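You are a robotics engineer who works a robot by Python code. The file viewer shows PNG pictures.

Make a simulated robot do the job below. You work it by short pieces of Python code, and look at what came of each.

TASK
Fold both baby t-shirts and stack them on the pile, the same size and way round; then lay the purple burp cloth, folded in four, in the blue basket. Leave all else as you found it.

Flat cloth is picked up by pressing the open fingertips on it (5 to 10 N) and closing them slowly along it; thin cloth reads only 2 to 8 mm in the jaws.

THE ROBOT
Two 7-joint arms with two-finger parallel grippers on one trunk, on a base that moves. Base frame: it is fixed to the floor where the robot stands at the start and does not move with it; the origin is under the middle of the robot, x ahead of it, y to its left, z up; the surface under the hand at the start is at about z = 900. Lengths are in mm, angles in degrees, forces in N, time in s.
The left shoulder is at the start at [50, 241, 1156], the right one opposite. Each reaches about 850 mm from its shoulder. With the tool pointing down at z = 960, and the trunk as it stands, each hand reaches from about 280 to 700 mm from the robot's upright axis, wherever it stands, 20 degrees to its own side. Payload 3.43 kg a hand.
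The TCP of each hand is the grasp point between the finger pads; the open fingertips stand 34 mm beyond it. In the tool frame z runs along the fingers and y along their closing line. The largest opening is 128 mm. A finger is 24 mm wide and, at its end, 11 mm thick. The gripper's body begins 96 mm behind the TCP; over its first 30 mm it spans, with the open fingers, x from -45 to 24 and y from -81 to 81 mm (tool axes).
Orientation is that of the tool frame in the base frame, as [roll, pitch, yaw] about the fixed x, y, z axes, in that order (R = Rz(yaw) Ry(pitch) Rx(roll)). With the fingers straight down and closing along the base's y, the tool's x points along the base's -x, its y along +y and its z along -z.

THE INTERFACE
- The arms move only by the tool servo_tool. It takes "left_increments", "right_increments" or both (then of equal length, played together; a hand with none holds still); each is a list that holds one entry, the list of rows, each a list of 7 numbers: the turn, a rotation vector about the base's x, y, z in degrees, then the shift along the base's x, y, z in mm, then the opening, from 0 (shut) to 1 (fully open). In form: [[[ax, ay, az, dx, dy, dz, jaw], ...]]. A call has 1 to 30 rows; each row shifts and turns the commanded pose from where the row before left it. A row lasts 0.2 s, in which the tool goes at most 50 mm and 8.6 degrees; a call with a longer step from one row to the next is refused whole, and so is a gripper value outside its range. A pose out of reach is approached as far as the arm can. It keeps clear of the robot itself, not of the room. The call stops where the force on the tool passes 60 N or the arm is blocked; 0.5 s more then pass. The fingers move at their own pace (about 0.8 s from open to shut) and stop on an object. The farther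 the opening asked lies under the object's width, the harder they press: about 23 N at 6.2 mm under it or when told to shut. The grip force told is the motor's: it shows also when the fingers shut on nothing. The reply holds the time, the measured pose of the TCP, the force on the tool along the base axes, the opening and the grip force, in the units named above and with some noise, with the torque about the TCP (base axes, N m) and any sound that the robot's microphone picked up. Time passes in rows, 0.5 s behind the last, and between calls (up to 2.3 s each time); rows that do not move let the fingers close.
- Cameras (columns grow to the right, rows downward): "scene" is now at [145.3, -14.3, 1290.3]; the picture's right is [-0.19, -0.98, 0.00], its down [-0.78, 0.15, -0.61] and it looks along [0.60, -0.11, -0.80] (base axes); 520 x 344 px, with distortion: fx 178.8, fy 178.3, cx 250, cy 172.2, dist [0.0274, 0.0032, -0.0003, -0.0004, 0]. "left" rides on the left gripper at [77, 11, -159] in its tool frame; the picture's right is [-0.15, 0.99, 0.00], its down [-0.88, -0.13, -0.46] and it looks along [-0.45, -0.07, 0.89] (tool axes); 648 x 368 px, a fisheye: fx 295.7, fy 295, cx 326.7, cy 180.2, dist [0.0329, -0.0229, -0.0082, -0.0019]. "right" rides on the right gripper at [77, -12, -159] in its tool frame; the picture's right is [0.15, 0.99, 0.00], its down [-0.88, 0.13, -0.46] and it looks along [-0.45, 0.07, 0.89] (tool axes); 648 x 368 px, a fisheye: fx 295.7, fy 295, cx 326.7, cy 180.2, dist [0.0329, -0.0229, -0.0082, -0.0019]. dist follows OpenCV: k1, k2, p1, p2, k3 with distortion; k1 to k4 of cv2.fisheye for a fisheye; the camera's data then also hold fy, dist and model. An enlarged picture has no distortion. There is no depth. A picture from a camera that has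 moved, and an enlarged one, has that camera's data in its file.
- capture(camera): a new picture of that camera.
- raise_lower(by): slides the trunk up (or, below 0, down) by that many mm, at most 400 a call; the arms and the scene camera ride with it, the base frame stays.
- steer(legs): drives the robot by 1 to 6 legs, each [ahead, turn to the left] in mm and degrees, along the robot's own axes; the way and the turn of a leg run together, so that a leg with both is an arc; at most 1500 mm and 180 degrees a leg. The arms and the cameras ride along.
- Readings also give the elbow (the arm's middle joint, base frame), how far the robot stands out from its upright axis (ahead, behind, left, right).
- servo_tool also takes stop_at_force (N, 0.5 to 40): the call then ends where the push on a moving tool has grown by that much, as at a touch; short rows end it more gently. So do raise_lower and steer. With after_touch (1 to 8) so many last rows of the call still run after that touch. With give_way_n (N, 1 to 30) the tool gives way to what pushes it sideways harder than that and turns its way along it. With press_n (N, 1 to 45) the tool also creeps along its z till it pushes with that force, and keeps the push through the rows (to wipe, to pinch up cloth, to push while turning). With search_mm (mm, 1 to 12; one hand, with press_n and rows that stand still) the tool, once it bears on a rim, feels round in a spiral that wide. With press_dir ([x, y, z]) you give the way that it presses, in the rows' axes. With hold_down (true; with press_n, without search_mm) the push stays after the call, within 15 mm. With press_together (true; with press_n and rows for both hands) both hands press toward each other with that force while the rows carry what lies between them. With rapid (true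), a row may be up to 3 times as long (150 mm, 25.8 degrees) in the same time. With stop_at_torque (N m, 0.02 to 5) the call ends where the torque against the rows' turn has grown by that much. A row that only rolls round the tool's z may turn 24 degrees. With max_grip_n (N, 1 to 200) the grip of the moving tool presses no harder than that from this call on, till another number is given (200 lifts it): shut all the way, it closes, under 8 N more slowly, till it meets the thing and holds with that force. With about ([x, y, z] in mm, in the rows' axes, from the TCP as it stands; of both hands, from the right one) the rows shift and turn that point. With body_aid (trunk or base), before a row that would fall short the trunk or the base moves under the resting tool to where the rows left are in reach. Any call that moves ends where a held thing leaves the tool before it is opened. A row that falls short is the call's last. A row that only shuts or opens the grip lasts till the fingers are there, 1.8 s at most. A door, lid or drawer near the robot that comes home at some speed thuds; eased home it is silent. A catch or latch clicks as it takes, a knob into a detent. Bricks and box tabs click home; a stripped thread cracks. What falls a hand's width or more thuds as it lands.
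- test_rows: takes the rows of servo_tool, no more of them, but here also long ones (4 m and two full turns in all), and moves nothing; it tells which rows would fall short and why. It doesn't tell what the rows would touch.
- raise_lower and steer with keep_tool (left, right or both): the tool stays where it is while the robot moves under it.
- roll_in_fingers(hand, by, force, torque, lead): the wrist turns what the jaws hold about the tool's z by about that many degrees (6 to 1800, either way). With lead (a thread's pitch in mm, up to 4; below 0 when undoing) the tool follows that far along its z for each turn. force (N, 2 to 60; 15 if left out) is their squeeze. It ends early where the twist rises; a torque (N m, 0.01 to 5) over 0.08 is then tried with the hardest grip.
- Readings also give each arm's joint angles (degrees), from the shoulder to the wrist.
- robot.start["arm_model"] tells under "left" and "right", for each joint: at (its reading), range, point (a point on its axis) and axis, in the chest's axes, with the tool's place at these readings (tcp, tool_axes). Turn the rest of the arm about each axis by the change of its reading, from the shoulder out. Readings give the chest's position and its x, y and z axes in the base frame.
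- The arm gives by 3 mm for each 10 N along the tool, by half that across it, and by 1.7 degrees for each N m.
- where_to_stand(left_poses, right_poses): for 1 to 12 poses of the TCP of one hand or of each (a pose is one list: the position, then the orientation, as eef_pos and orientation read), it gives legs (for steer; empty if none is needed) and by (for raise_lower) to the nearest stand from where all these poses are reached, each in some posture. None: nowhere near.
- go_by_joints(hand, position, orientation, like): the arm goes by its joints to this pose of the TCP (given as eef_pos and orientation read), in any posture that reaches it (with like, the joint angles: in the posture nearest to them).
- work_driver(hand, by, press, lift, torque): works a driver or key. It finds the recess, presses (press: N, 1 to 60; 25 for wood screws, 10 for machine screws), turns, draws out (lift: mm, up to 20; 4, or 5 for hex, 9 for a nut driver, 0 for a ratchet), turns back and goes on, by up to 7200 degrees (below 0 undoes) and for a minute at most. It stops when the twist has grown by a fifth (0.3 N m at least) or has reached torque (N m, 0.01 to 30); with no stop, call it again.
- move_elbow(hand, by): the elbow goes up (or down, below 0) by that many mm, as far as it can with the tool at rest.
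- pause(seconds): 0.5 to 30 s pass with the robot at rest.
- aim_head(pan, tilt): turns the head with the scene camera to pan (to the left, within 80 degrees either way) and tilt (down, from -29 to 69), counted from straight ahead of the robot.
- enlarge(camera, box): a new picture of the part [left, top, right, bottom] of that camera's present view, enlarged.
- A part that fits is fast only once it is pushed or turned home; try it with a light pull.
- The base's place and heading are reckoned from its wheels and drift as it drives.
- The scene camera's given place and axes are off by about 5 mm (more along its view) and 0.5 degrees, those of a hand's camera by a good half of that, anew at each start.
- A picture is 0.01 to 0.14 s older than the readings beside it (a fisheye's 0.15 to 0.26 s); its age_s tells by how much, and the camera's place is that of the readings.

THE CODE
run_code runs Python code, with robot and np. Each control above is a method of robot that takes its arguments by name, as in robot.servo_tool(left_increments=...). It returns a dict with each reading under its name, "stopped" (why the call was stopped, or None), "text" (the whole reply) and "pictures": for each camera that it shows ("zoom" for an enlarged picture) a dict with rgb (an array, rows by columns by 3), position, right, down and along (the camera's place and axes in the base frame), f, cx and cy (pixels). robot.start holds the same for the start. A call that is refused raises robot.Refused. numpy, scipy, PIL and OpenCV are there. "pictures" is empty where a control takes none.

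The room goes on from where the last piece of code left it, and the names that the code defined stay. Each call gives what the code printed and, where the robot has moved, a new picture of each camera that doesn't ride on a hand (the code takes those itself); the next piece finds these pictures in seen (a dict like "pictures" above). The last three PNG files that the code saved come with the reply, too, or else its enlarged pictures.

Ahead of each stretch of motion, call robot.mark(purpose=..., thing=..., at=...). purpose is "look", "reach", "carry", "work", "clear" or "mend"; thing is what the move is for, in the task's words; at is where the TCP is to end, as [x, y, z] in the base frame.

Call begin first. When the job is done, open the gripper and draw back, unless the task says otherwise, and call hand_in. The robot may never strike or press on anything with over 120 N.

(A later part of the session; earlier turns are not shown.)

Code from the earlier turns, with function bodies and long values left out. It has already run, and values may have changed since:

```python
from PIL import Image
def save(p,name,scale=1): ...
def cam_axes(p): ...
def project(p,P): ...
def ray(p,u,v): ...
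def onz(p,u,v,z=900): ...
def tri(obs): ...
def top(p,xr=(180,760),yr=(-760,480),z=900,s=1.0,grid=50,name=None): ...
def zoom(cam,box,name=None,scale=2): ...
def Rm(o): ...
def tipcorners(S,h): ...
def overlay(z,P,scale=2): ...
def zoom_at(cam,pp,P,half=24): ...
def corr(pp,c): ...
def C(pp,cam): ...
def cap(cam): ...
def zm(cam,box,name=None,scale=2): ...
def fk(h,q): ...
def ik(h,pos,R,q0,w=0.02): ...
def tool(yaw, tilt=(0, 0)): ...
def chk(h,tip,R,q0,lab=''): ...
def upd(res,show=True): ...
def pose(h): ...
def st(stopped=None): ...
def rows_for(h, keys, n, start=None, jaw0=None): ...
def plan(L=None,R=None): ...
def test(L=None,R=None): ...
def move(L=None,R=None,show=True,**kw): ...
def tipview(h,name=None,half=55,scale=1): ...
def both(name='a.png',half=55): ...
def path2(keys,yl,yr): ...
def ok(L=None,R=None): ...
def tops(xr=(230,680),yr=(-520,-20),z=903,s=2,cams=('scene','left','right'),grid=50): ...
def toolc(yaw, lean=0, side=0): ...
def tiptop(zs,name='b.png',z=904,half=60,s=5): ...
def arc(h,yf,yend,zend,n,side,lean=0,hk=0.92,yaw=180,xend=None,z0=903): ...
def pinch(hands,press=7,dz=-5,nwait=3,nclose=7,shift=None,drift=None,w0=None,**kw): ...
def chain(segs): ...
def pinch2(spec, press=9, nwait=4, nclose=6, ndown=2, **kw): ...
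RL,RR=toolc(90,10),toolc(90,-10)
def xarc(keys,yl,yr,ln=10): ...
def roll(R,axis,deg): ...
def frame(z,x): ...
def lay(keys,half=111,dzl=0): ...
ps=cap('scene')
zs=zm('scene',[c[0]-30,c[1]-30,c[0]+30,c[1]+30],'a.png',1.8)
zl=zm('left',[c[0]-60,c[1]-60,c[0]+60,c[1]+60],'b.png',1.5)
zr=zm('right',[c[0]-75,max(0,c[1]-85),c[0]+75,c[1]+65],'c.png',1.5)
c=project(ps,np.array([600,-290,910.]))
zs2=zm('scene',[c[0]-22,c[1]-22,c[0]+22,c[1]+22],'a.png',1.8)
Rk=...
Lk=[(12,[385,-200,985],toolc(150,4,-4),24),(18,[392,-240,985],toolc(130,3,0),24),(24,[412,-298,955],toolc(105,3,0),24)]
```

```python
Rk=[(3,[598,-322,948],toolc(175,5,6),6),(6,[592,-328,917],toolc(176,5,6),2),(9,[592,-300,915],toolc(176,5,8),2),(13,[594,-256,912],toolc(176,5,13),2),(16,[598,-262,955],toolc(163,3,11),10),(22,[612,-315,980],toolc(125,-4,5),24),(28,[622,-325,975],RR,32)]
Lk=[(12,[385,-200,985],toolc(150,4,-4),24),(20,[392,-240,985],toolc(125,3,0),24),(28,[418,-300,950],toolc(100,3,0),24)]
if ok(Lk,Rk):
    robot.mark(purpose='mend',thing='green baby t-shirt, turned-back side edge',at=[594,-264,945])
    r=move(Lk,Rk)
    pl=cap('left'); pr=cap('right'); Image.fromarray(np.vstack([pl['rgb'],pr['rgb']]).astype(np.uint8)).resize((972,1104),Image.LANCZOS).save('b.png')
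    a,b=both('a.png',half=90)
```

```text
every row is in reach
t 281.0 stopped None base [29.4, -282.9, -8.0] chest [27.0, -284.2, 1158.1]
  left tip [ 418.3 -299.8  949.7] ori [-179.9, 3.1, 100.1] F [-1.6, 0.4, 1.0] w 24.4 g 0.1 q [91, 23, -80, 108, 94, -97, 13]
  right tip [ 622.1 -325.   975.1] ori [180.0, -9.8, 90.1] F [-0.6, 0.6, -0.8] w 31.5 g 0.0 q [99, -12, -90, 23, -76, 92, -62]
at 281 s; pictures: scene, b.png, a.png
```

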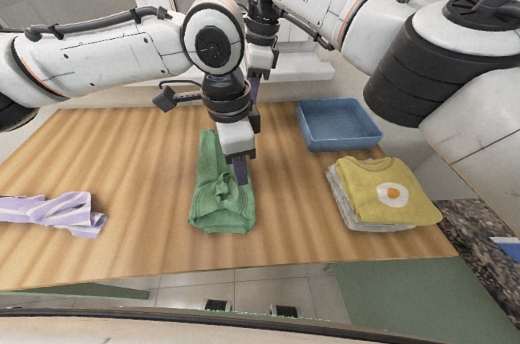

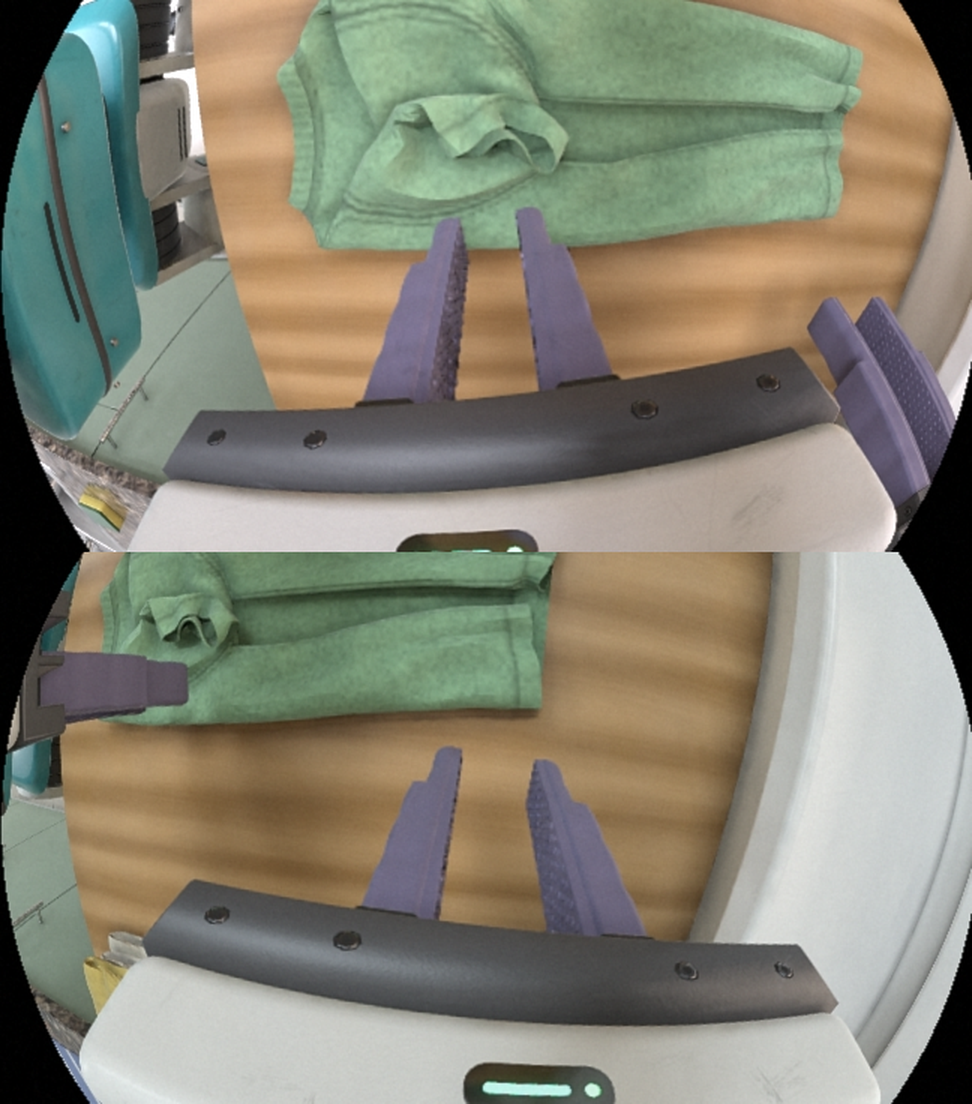

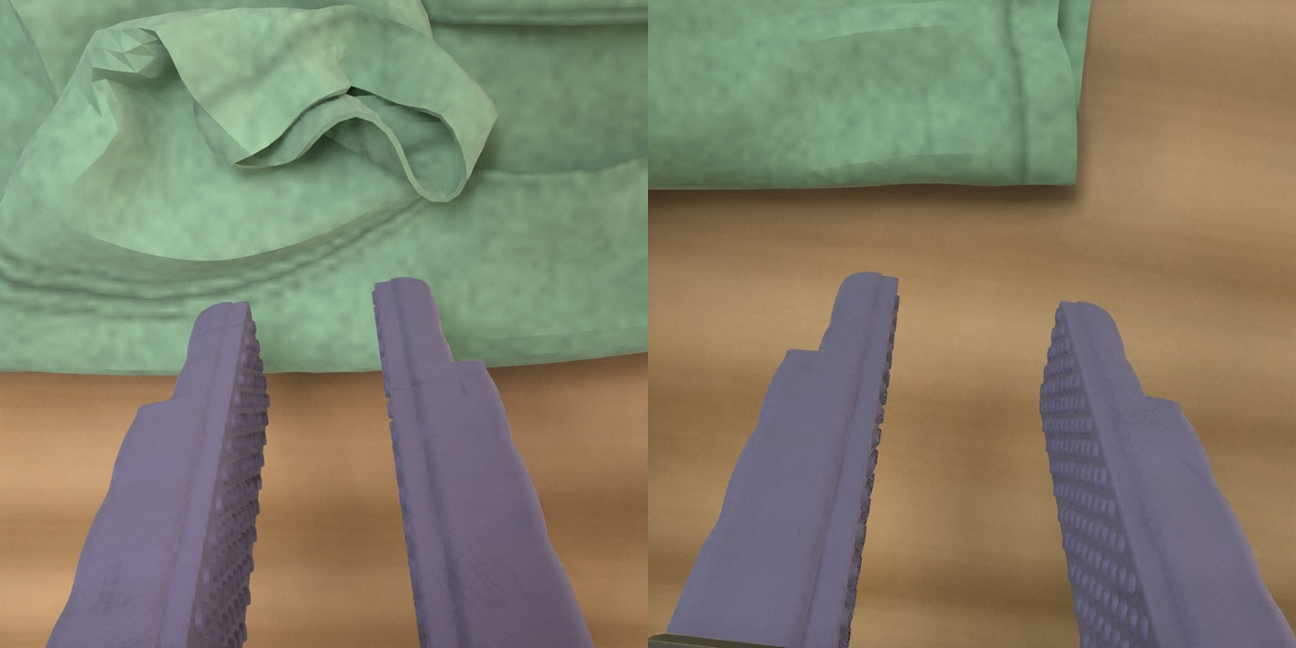

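```python
Lk=[(3,[417,-292,922],toolc(98,2,0),24),(6,[417,-266,916],toolc(96,0,0),24),(11,[417,-220,918],toolc(94,0,0),24),(14,[435,-196,958],toolc(92,4,0),26),(18,[520,-185,985],RL,32)]
if ok(Lk,None):
    robot.mark(purpose='mend',thing='green baby t-shirt, curled cuff',at=[417,-220,952])
    r=move(Lk,None)
    ps=cap('scene'); c=project(ps,np.array([480,-260,903.])); z=zm('scene',[c[0]-70,c[1]-70,c[0]+70,c[1]+75],'c.png',1.5)
    top(z,xr=(270,680),yr=(-400,-120),z=906,s=2.2,name='a.png')
    pl=cap('left'); pr=cap('right'); Image.fromarray(np.vstack([pl['rgb'],pr['rgb']]).astype(np.uint8)).resize((972,1104),Image.LANCZOS).save('b.png')
```

```text
every row is in reach
t 285.1 stopped None base [29.4, -283.0, -8.0] chest [26.9, -284.6, 1157.9]
  left tip [ 519.8 -185.2  984.9] ori [-179.8, 9.9, 89.8] F [-0.2, 0.2, 2.5] w 30.4 g 0.0 q [92, 43, -75, 98, 98, -97, -26]
  right tip [ 622.2 -325.2  975.1] ori [180.0, -9.8, 90.1] F [0.3, 0.4, -0.9] w 31.5 g 0.1 q [99, -12, -90, 23, -76, 92, -62]
at 285 s; pictures: scene, c.png, a.png, b.png
```

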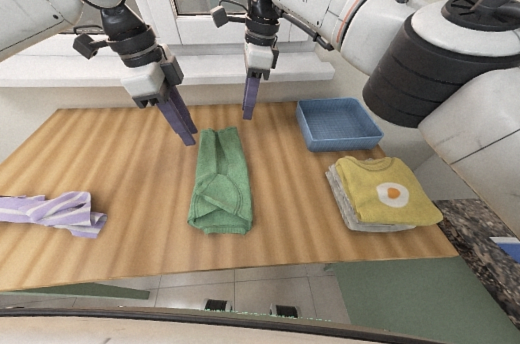

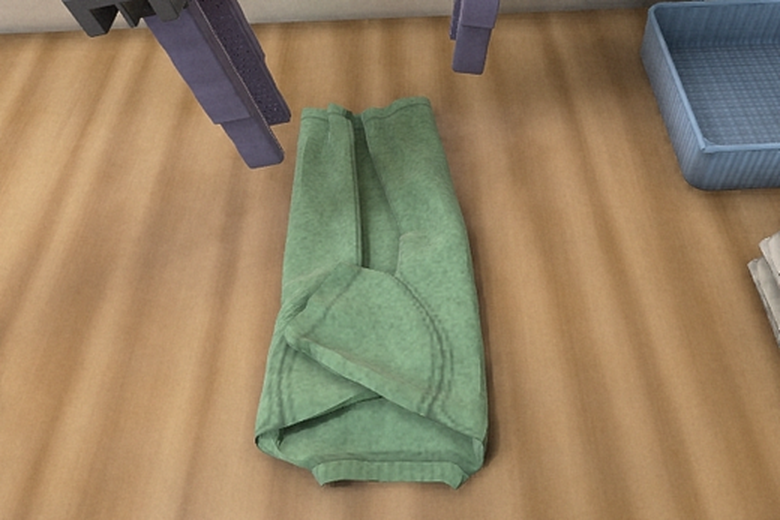

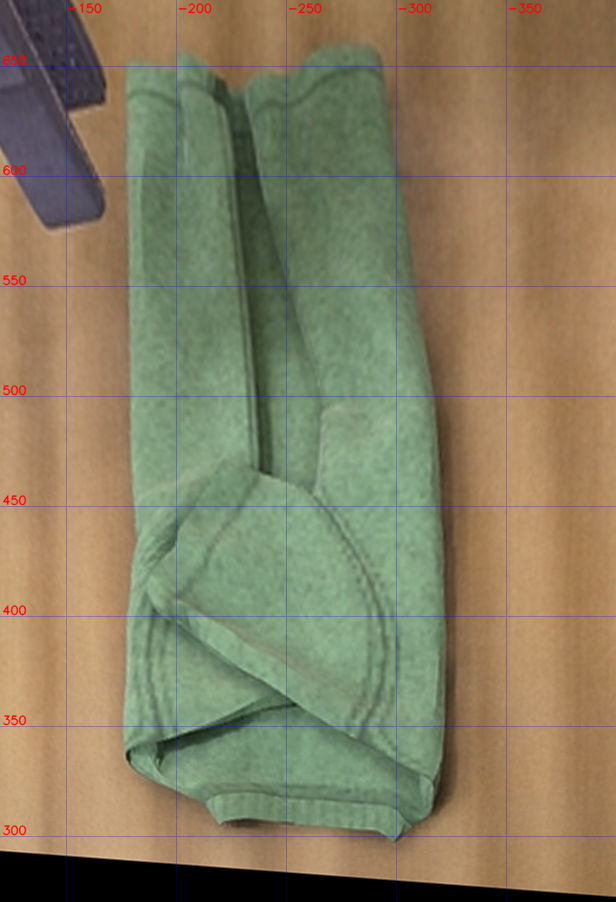

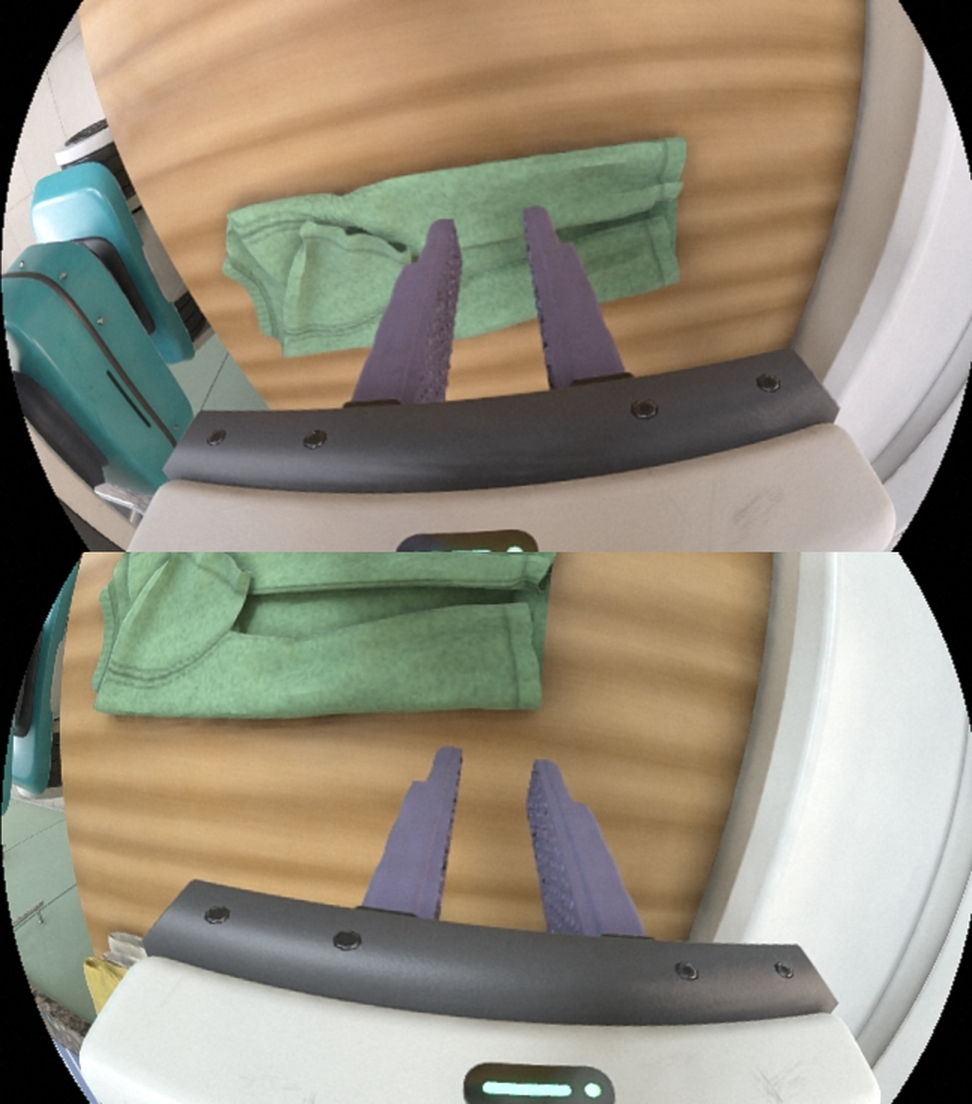

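```python
c=project(ps,np.array([635,-235,906.])); zs=zm('scene',[c[0]-24,c[1]-16,c[0]+24,c[1]+16],'a.png',1.5)
c=project(pl,np.array([630,-225,906.])); zl=zm('left',[c[0]-65,c[1]-65,c[0]+65,c[1]+65],'b.png',1.4)
c=project(pr,np.array([630,-255,906.])); zr=zm('right',[c[0]-65,0,c[0]+65,130],'c.png',1.4)
RL=toolc(90,13); RR=toolc(90,-13)
chain([{'left':([626,-192,905],RL),'right':([626,-280,905],RR)}]);
```

```text
right hand would fall short: row 1 (row 1: the arm would meet the robot's body; short by 16.0 mm and 1.0 degrees; no clear posture reaches the last pose from here; it does with the base 100.0 mm ahead and 0.0 to the left; it does with the tool turned by [11.0, -10.0, -2.0] degrees about the base axes; with body_aid the robot looks for a place from which the rows are in reach)
at 285 s; pictures: scene, a.png, b.png, c.png
```

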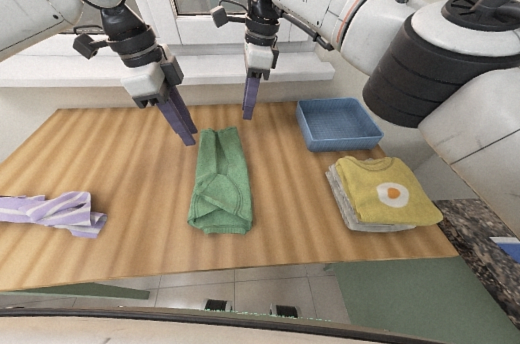

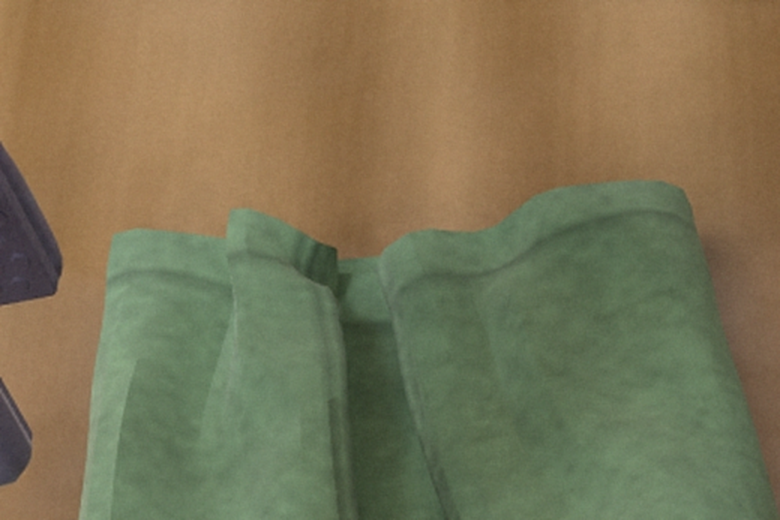

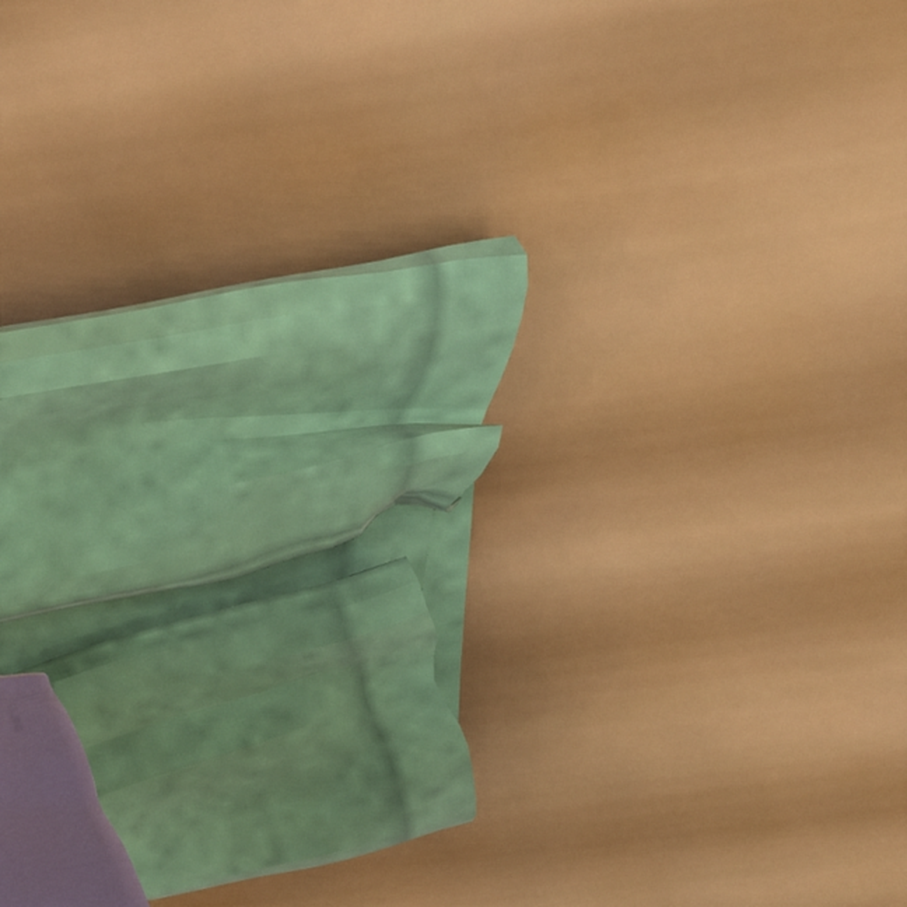

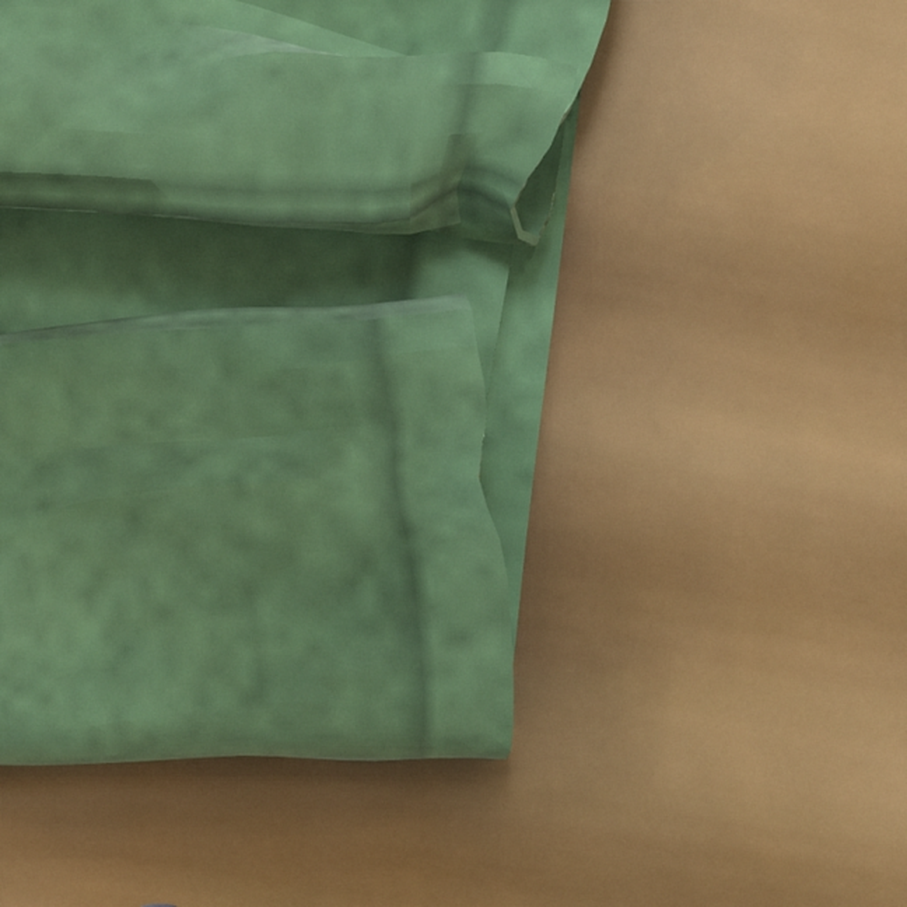

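```python
for n,o in {'L corner':[(zs,112/1.5,236/1.5),(zl,522/1.4,245/1.4)],
 'R corner':[(zs,688/1.5,195/1.5),(zr,511/1.4,752/1.4),(zl,474/1.4,818/1.4)],
 'R flap tip':[(zs,385/1.5,248/1.5),(zr,468/1.4,300/1.4),(zl,407/1.4,559/1.4)],
 }.items(): 
    X,e=tri(o); print(n,X.round(1),np.round(e,1))
print(onz(zr,545/1.4,380/1.4,902),onz(zl,468/1.4,560/1.4,902))
for ll,lr,sd in[(8,-18,0),(6,-20,0),(13,-13,5),(10,-16,4),(8,-18,4)]:
    print(ll,lr,sd); chain([{'left':([626,-192,905],toolc(90,ll,sd)),'right':([626,-280,905],toolc(90,lr,sd))}]);
```

```text
L corner [ 643.  -180.   911.6] [0.3 0.3]
R corner [ 647.2 -293.7  912.8] [1.5 1.3 1.9]
R flap tip [ 629.7 -233.3  915. ] [1.7 0.9 0.9]
[ 643.57 -238.72  902.  ] [ 645.78 -242.53  902.  ]
8 -18 0
every row is in reach
6 -20 0
every row is in reach
13 -13 5
every row is in reach
10 -16 4
every row is in reach
8 -18 4
every row is in reach
at 285 s; pictures: scene
```

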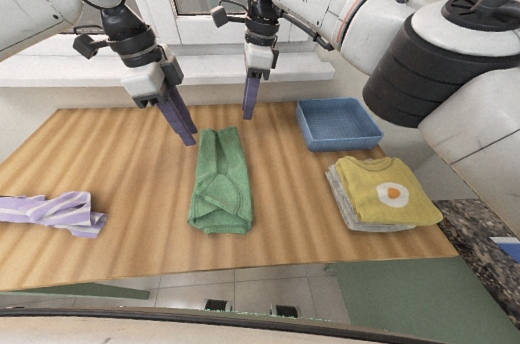

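```python
RL=toolc(90,13,2); RR=toolc(90,-17,2)
Lk=[(4,[590,-188,965],RL,32),(8,[623,-197,924],RL,32)]
Rk=[(4,[624,-300,955],RR,32),(8,[625,-274,924],RR,32)]
if ok(Lk,Rk):
    robot.mark(purpose='reach',thing='green baby t-shirt, hem',at=[624,-284,940])
    r=move(Lk,Rk)
    a,b=both('a.png',half=70); tiptop({'left':a,'right':b},'b.png',z=908)
```

```text
every row is in reach
t 287.1 stopped None base [29.4, -283.0, -8.0] chest [27.0, -284.6, 1157.9]
  left tip [ 623.4 -197.1  924.5] ori [177.7, 13.1, 90.2] F [-0.4, -0.9, 1.2] w 30.4 g 0.1 q [85, 34, -76, 74, 90, -88, -42]
  right tip [ 624.6 -273.7  923.8] ori [178.1, -16.9, 90.1] F [-0.1, -1.7, -0.4] w 31.5 g 0.1 q [92, -10, -89, 30, -76, 82, -58]
at 287 s; pictures: scene, a.png, b.png
```

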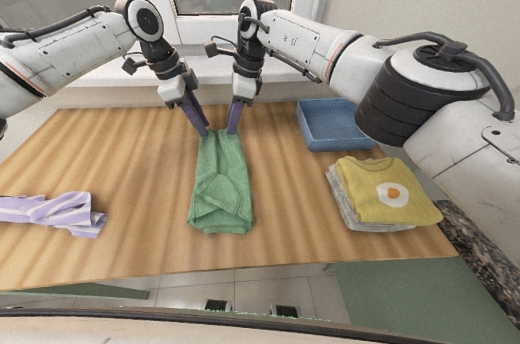

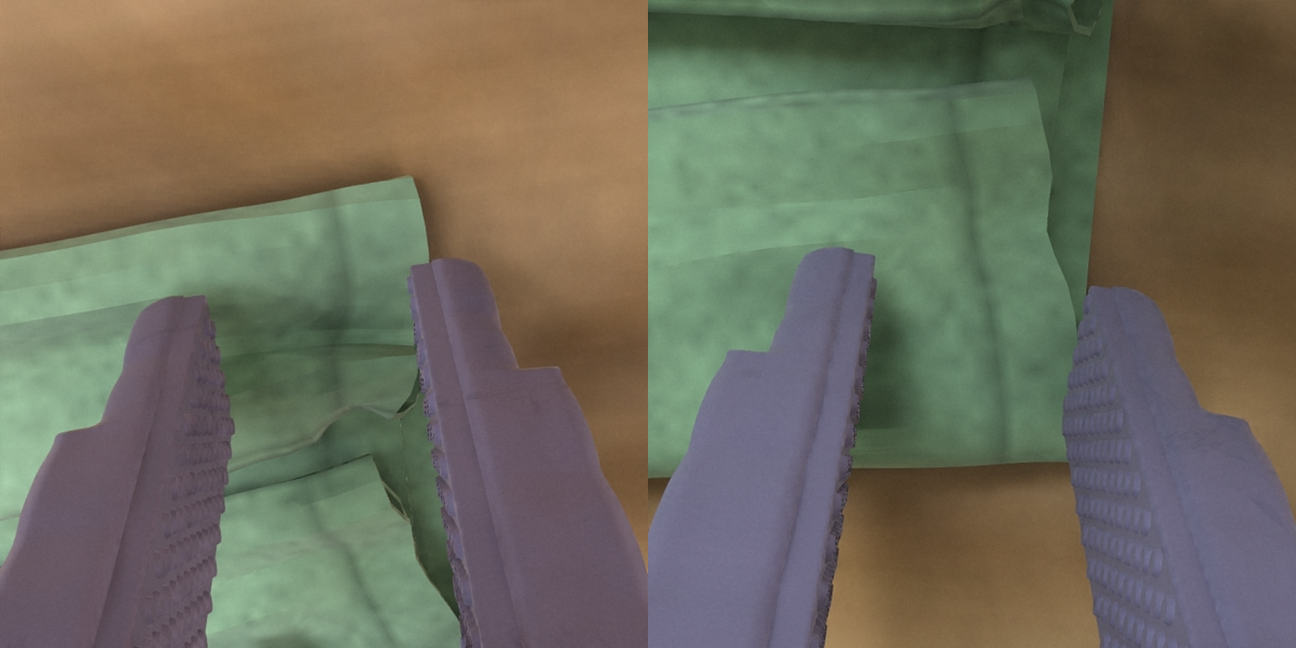

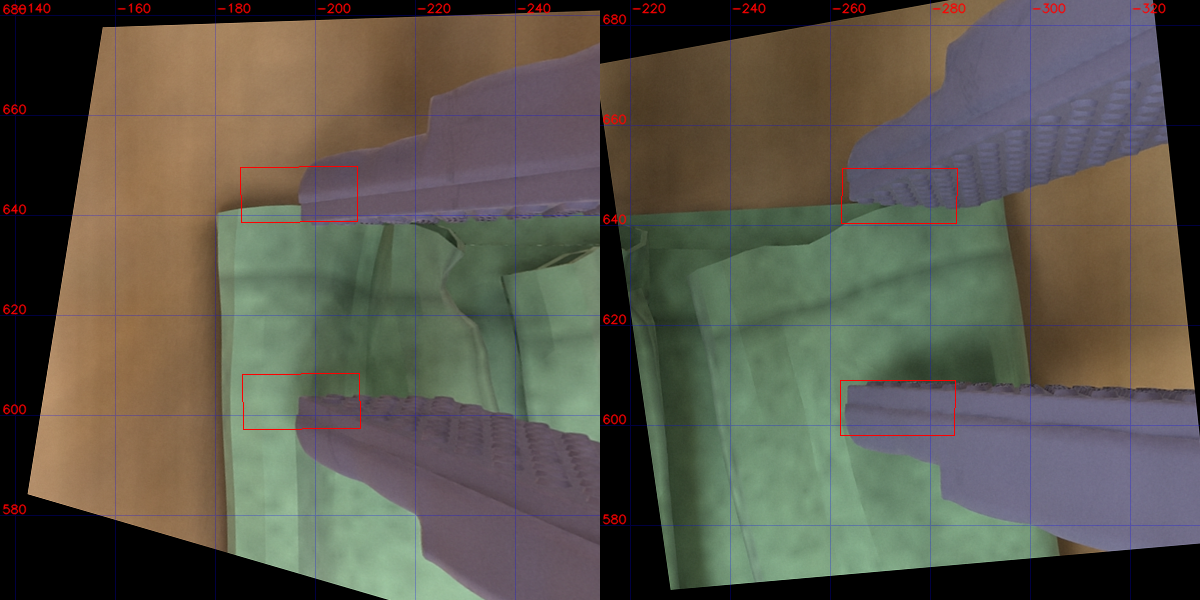

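```python
robot.mark(purpose='reach',thing='green baby t-shirt, hem',at=[622,-287,937])
r=pinch2({'left':([621,-198,909],RL),'right':([623,-277,910],RR)},press=9,nwait=4,ndown=2)
a,b=both('a.png',half=70)
ps=cap('scene'); c=project(ps,np.array([625,-235,910.])); zs=zm('scene',[c[0]-27,c[1]-18,c[0]+27,c[1]+18],'b.png',1.5)
```

```text
t 294.8 stopped None base [29.4, -283.0, -8.0] chest [25.4, -284.6, 1158.0]
  left tip [ 619.4 -199.6  907.4] ori [178.0, 13.3, 89.7] F [-2.2, -1.3, 9.3] w 2.5 g 23.2 q [83, 34, -76, 74, 90, -87, -43]
  right tip [ 622.1 -273.9  907.1] ori [177.6, -17.5, 90.0] F [-1.3, -1.1, 9.2] w 6.9 g 4.5 q [90, -8, -90, 34, -77, 79, -56]
at 295 s; pictures: scene, a.png, b.png
```

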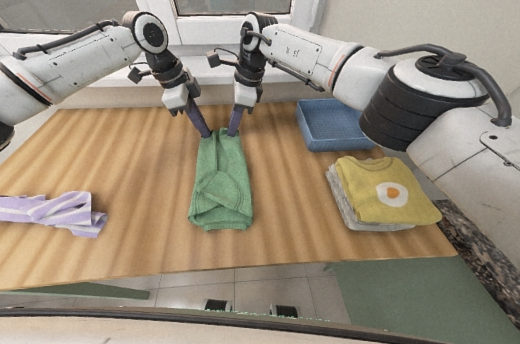

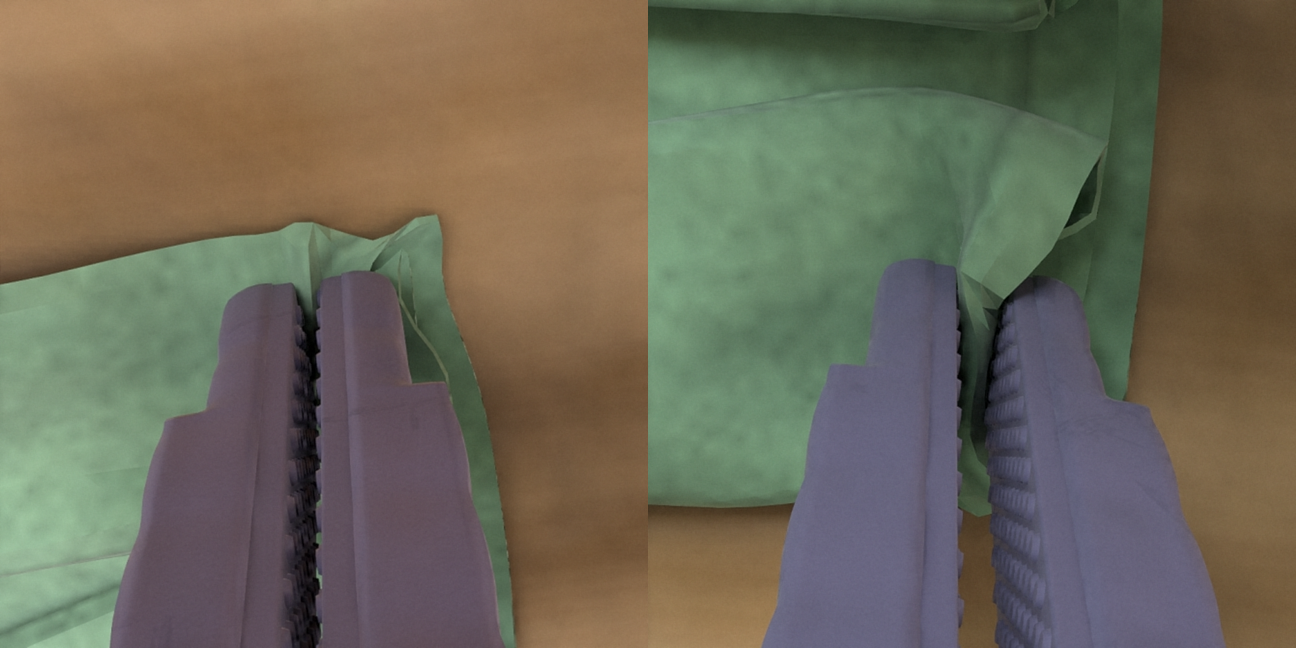

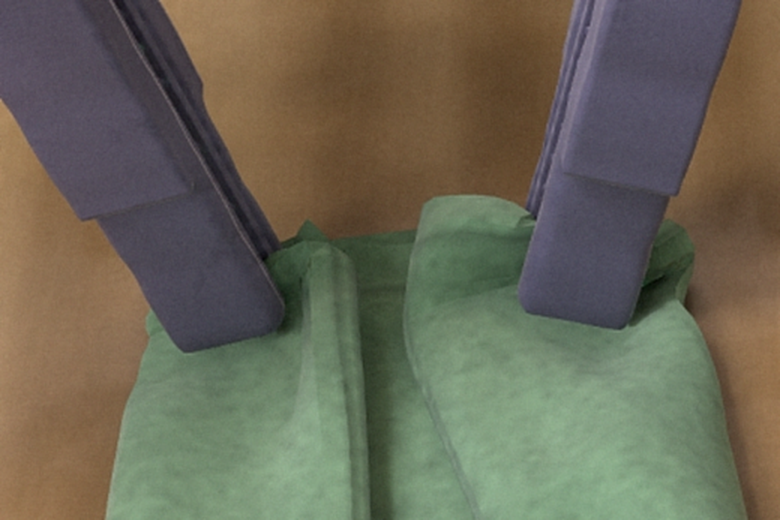

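```python
Lk=[(3,[615,-198,935],toolc(90,13,3),0),(7,[590,-194,985],toolc(90,12,6),0)]
Rk=[(3,[617,-280,935],toolc(90,-16,3),0),(7,[592,-296,985],toolc(90,-13,6),0)]
if ok(Lk,Rk):
    robot.mark(purpose='work',thing='green baby t-shirt, cross fold',at=[588,-303,1018])
    r=move(Lk,Rk)
    ps=cap('scene'); c=project(ps,np.array([500,-245,940.])); zs=zm('scene',[c[0]-60,c[1]-60,c[0]+60,c[1]+80],'b.png',1.5)
    pl=cap('left'); pr=cap('right'); Image.fromarray(np.vstack([pl['rgb'],pr['rgb']]).astype(np.uint8)).resize((972,1104),Image.LANCZOS).save('a.png')
```

```text
every row is in reach
t 296.7 stopped None base [29.4, -283.0, -8.0] chest [27.1, -284.6, 1157.9]
  left tip [ 591.2 -194.3  979.4] ori [174.2, 11.7, 90.0] F [-0.4, -1.1, 0.3] w 2.5 g 23.3 q [89, 38, -73, 87, 90, -93, -33]
  right tip [ 593.2 -296.6  979.9] ori [174.4, -12.9, 89.8] F [-0.2, 0.8, -2.8] w 3.5 g 22.7 q [99, 2, -90, 56, -78, 82, -42]
at 297 s; pictures: scene, b.png, a.png
```

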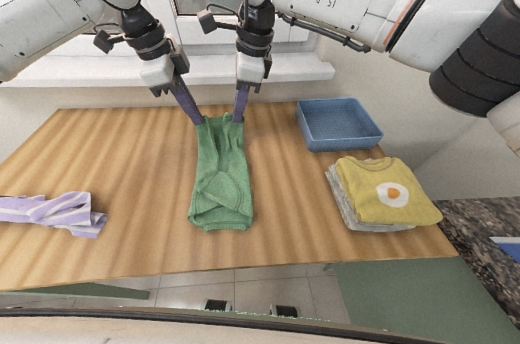

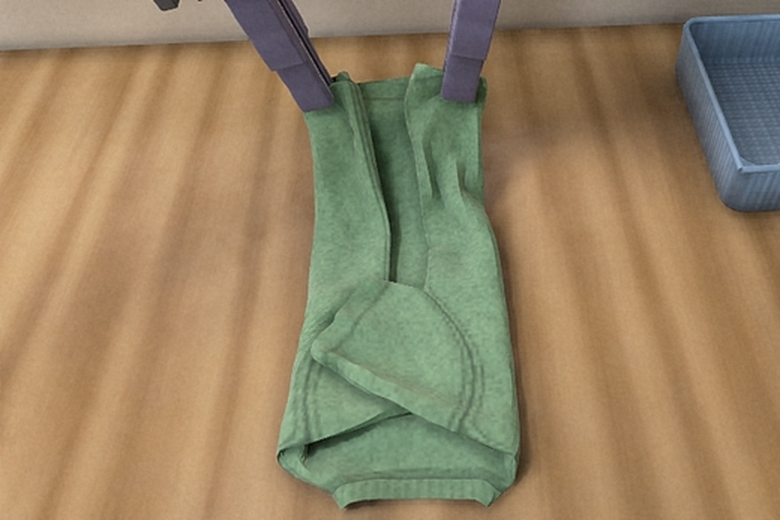

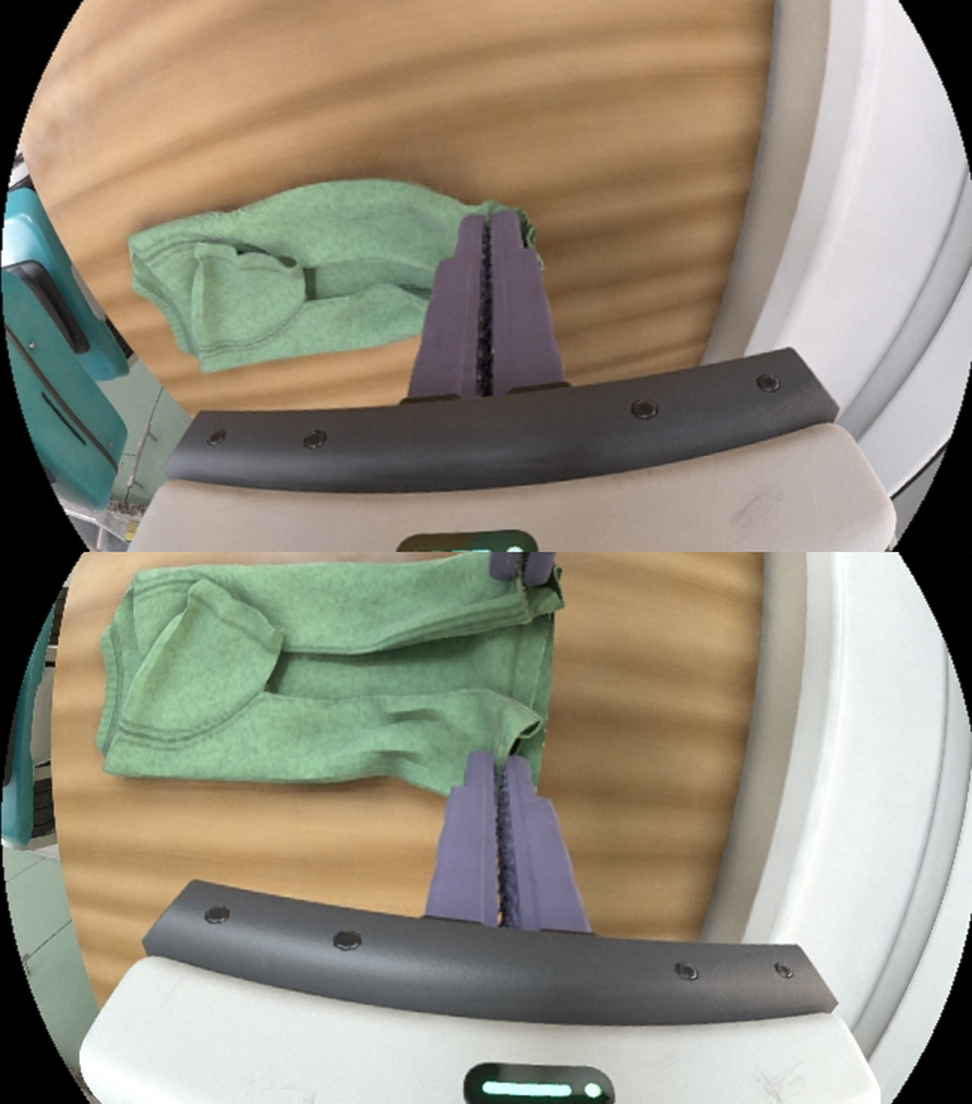

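```python
top(zs,xr=(270,560),yr=(-400,-120),z=906,s=2.5,name='a.png')
def xarc2(keys,yl,yr,ll,lr,dx=2):
    return [(t,[x,yl,z],toolc(90,ll,sd),j) for t,x,z,sd,j in keys],[(t,[x+dx,yr,z],toolc(90,-lr,sd),j) for t,x,z,sd,j in keys]
Lk,Rk=xarc2([(3,548,1020,9,0),(7,485,1037,12,0),(11,420,1022,15,0),(15,372,980,18,0),(18,352,945,20,0)],-196,-301,11,12)
print(ok(Lk,Rk))
```

```text
left hand would fall short: row 15, 16, 17, 18 (row 15: joint 4 at its end (1 is at the shoulder); short by 12.0 mm and 1.0 degrees; the last pose is in reach with the trunk moved by -150.0 mm; with body_aid the robot looks for a place from which the rows are in reach)
False
at 297 s; pictures: scene, a.png
```

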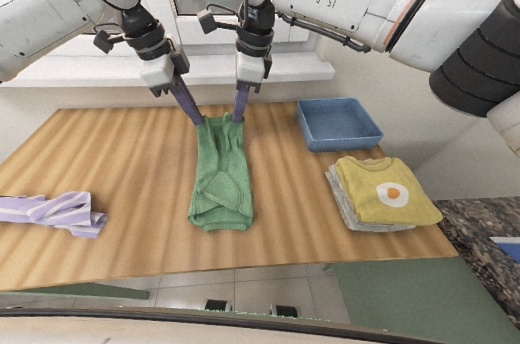

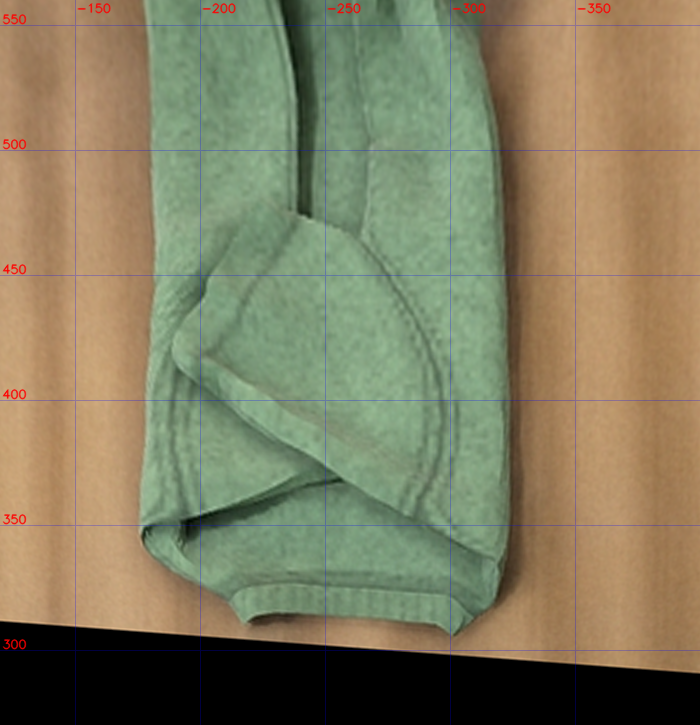

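```python
for sd in (14,12,10,8):
    Lk,Rk=xarc2([(3,548,1020,7,0),(7,485,1037,9,0),(11,420,1022,sd-1,0),(15,372,980,sd,0),(19,348,935,sd,0)],-196,-301,10,12)
    if ok(Lk,Rk): print(sd); break
```

```text
left hand would fall short: row 16, 17, 18, 19 (row 16: joint 4 at its end (1 is at the shoulder); short by 5.0 mm and 0.0 degrees; the last pose is in reach with the trunk moved by -100.0 mm; with body_aid the robot looks for a place from which the rows are in reach)
left hand would fall short: row 17, 18, 19 (row 17: joint 4 at its end (1 is at the shoulder); short by 8.0 mm and 0.0 degrees; the last pose is in reach with the trunk moved by -100.0 mm; with body_aid the robot looks for a place from which the rows are in reach)
left hand would fall short: row 18, 19 (row 18: joint 4 at its end (1 is at the shoulder); short by 7.0 mm and 0.0 degrees; the last pose is in reach with the trunk moved by -50.0 mm; with body_aid the robot looks for a place from which the rows are in reach)
every row is in reach
8
at 297 s; pictures: scene
```

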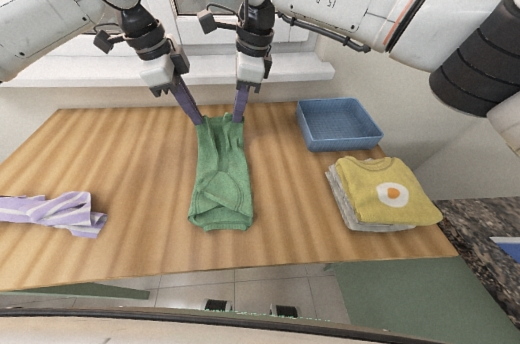

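```python
robot.mark(purpose='work',thing='green baby t-shirt, cross fold',at=[345,-308,968])
r=move(Lk,Rk)
P=tops(xr=(270,560),yr=(-400,-110),z=912,s=2.5)
```

```text
t 301.0 stopped None base [29.4, -283.0, -8.0] chest [27.0, -284.6, 1156.8]
  left tip [ 349.1 -195.8  935.2] ori [171.8, 10.4, 90.2] F [-0.7, -1.3, 1.4] w 2.5 g 23.3 q [86, 51, -75, 144, 88, -90, 11]
  right tip [ 350.1 -301.   934.8] ori [172.0, -12.0, 90.0] F [1.1, 1.1, 1.2] w 3.5 g 22.6 q [103, 20, -93, 124, -89, 74, 8]
at 301 s; pictures: scene, a.png, b.png, c.png
```

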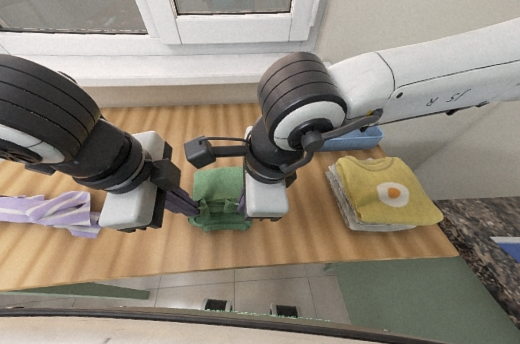

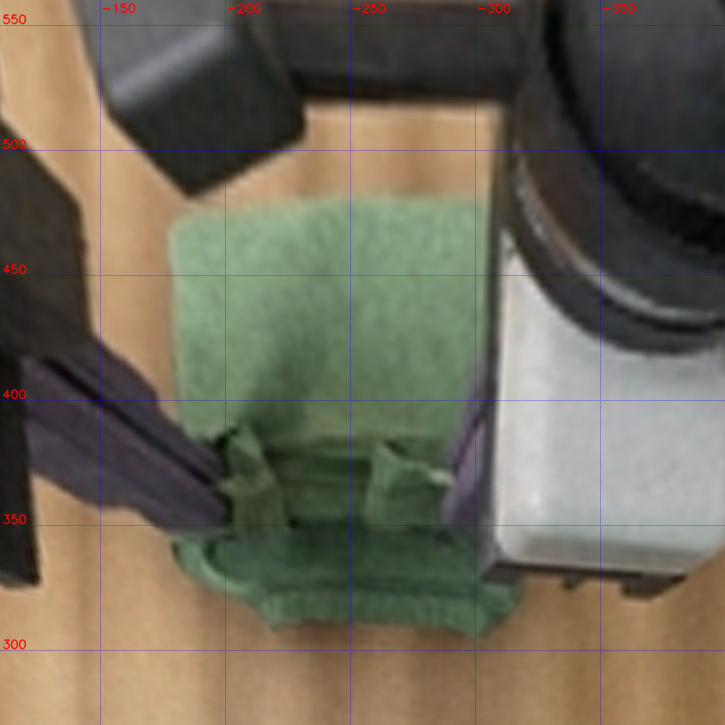

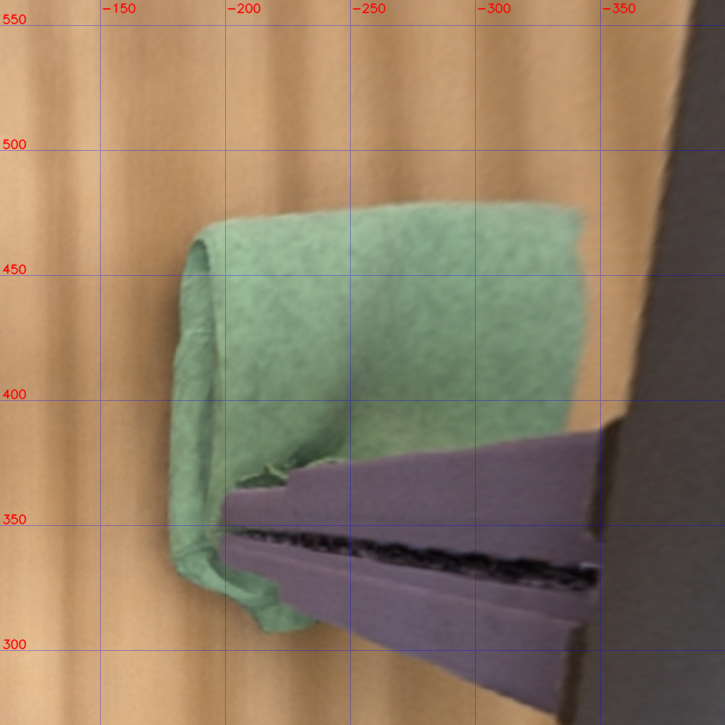

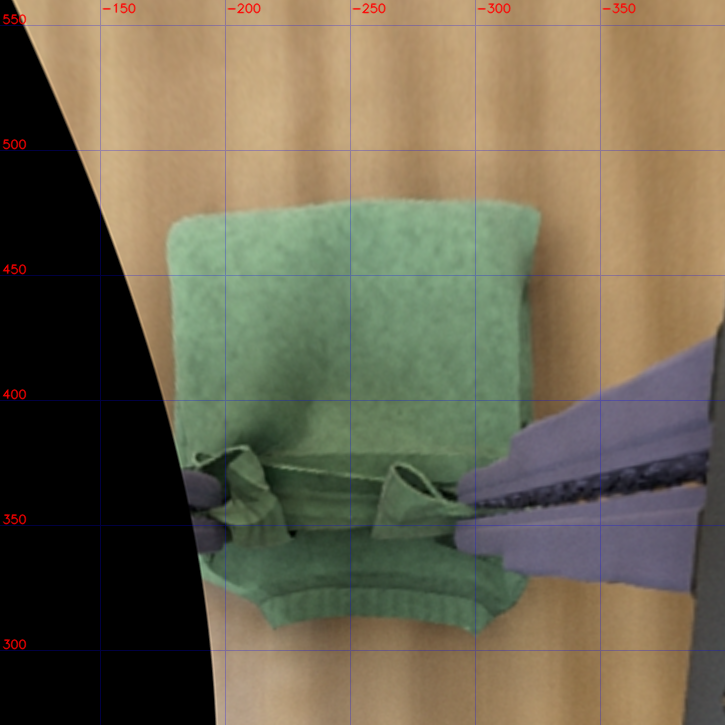

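```python
Lk,Rk=xarc2([(3,362,935,9,0),(6,375,929,10,0)],-196,-301,10,12)
if ok(Lk,Rk):
    robot.mark(purpose='work',thing='green baby t-shirt, cross fold',at=[371,-308,962])
    r=move(Lk,Rk)
    P=tops(xr=(270,560),yr=(-400,-110),z=920,s=2.5)
```

```text
every row is in reach
t 302.6 stopped None base [29.4, -283.0, -8.0] chest [27.0, -284.5, 1157.0]
  left tip [ 374.4 -196.1  929.4] ori [170.2, 9.9, 90.1] F [-2.7, -1.5, 1.5] w 2.5 g 22.8 q [86, 51, -76, 141, 85, -90, 8]
  right tip [ 377.1 -300.5  929.3] ori [170.1, -11.9, 90.1] F [-0.9, 0.7, 0.0] w 3.5 g 23.1 q [103, 20, -95, 120, -91, 72, 5]
at 303 s; pictures: scene, a.png, b.png, c.png
```

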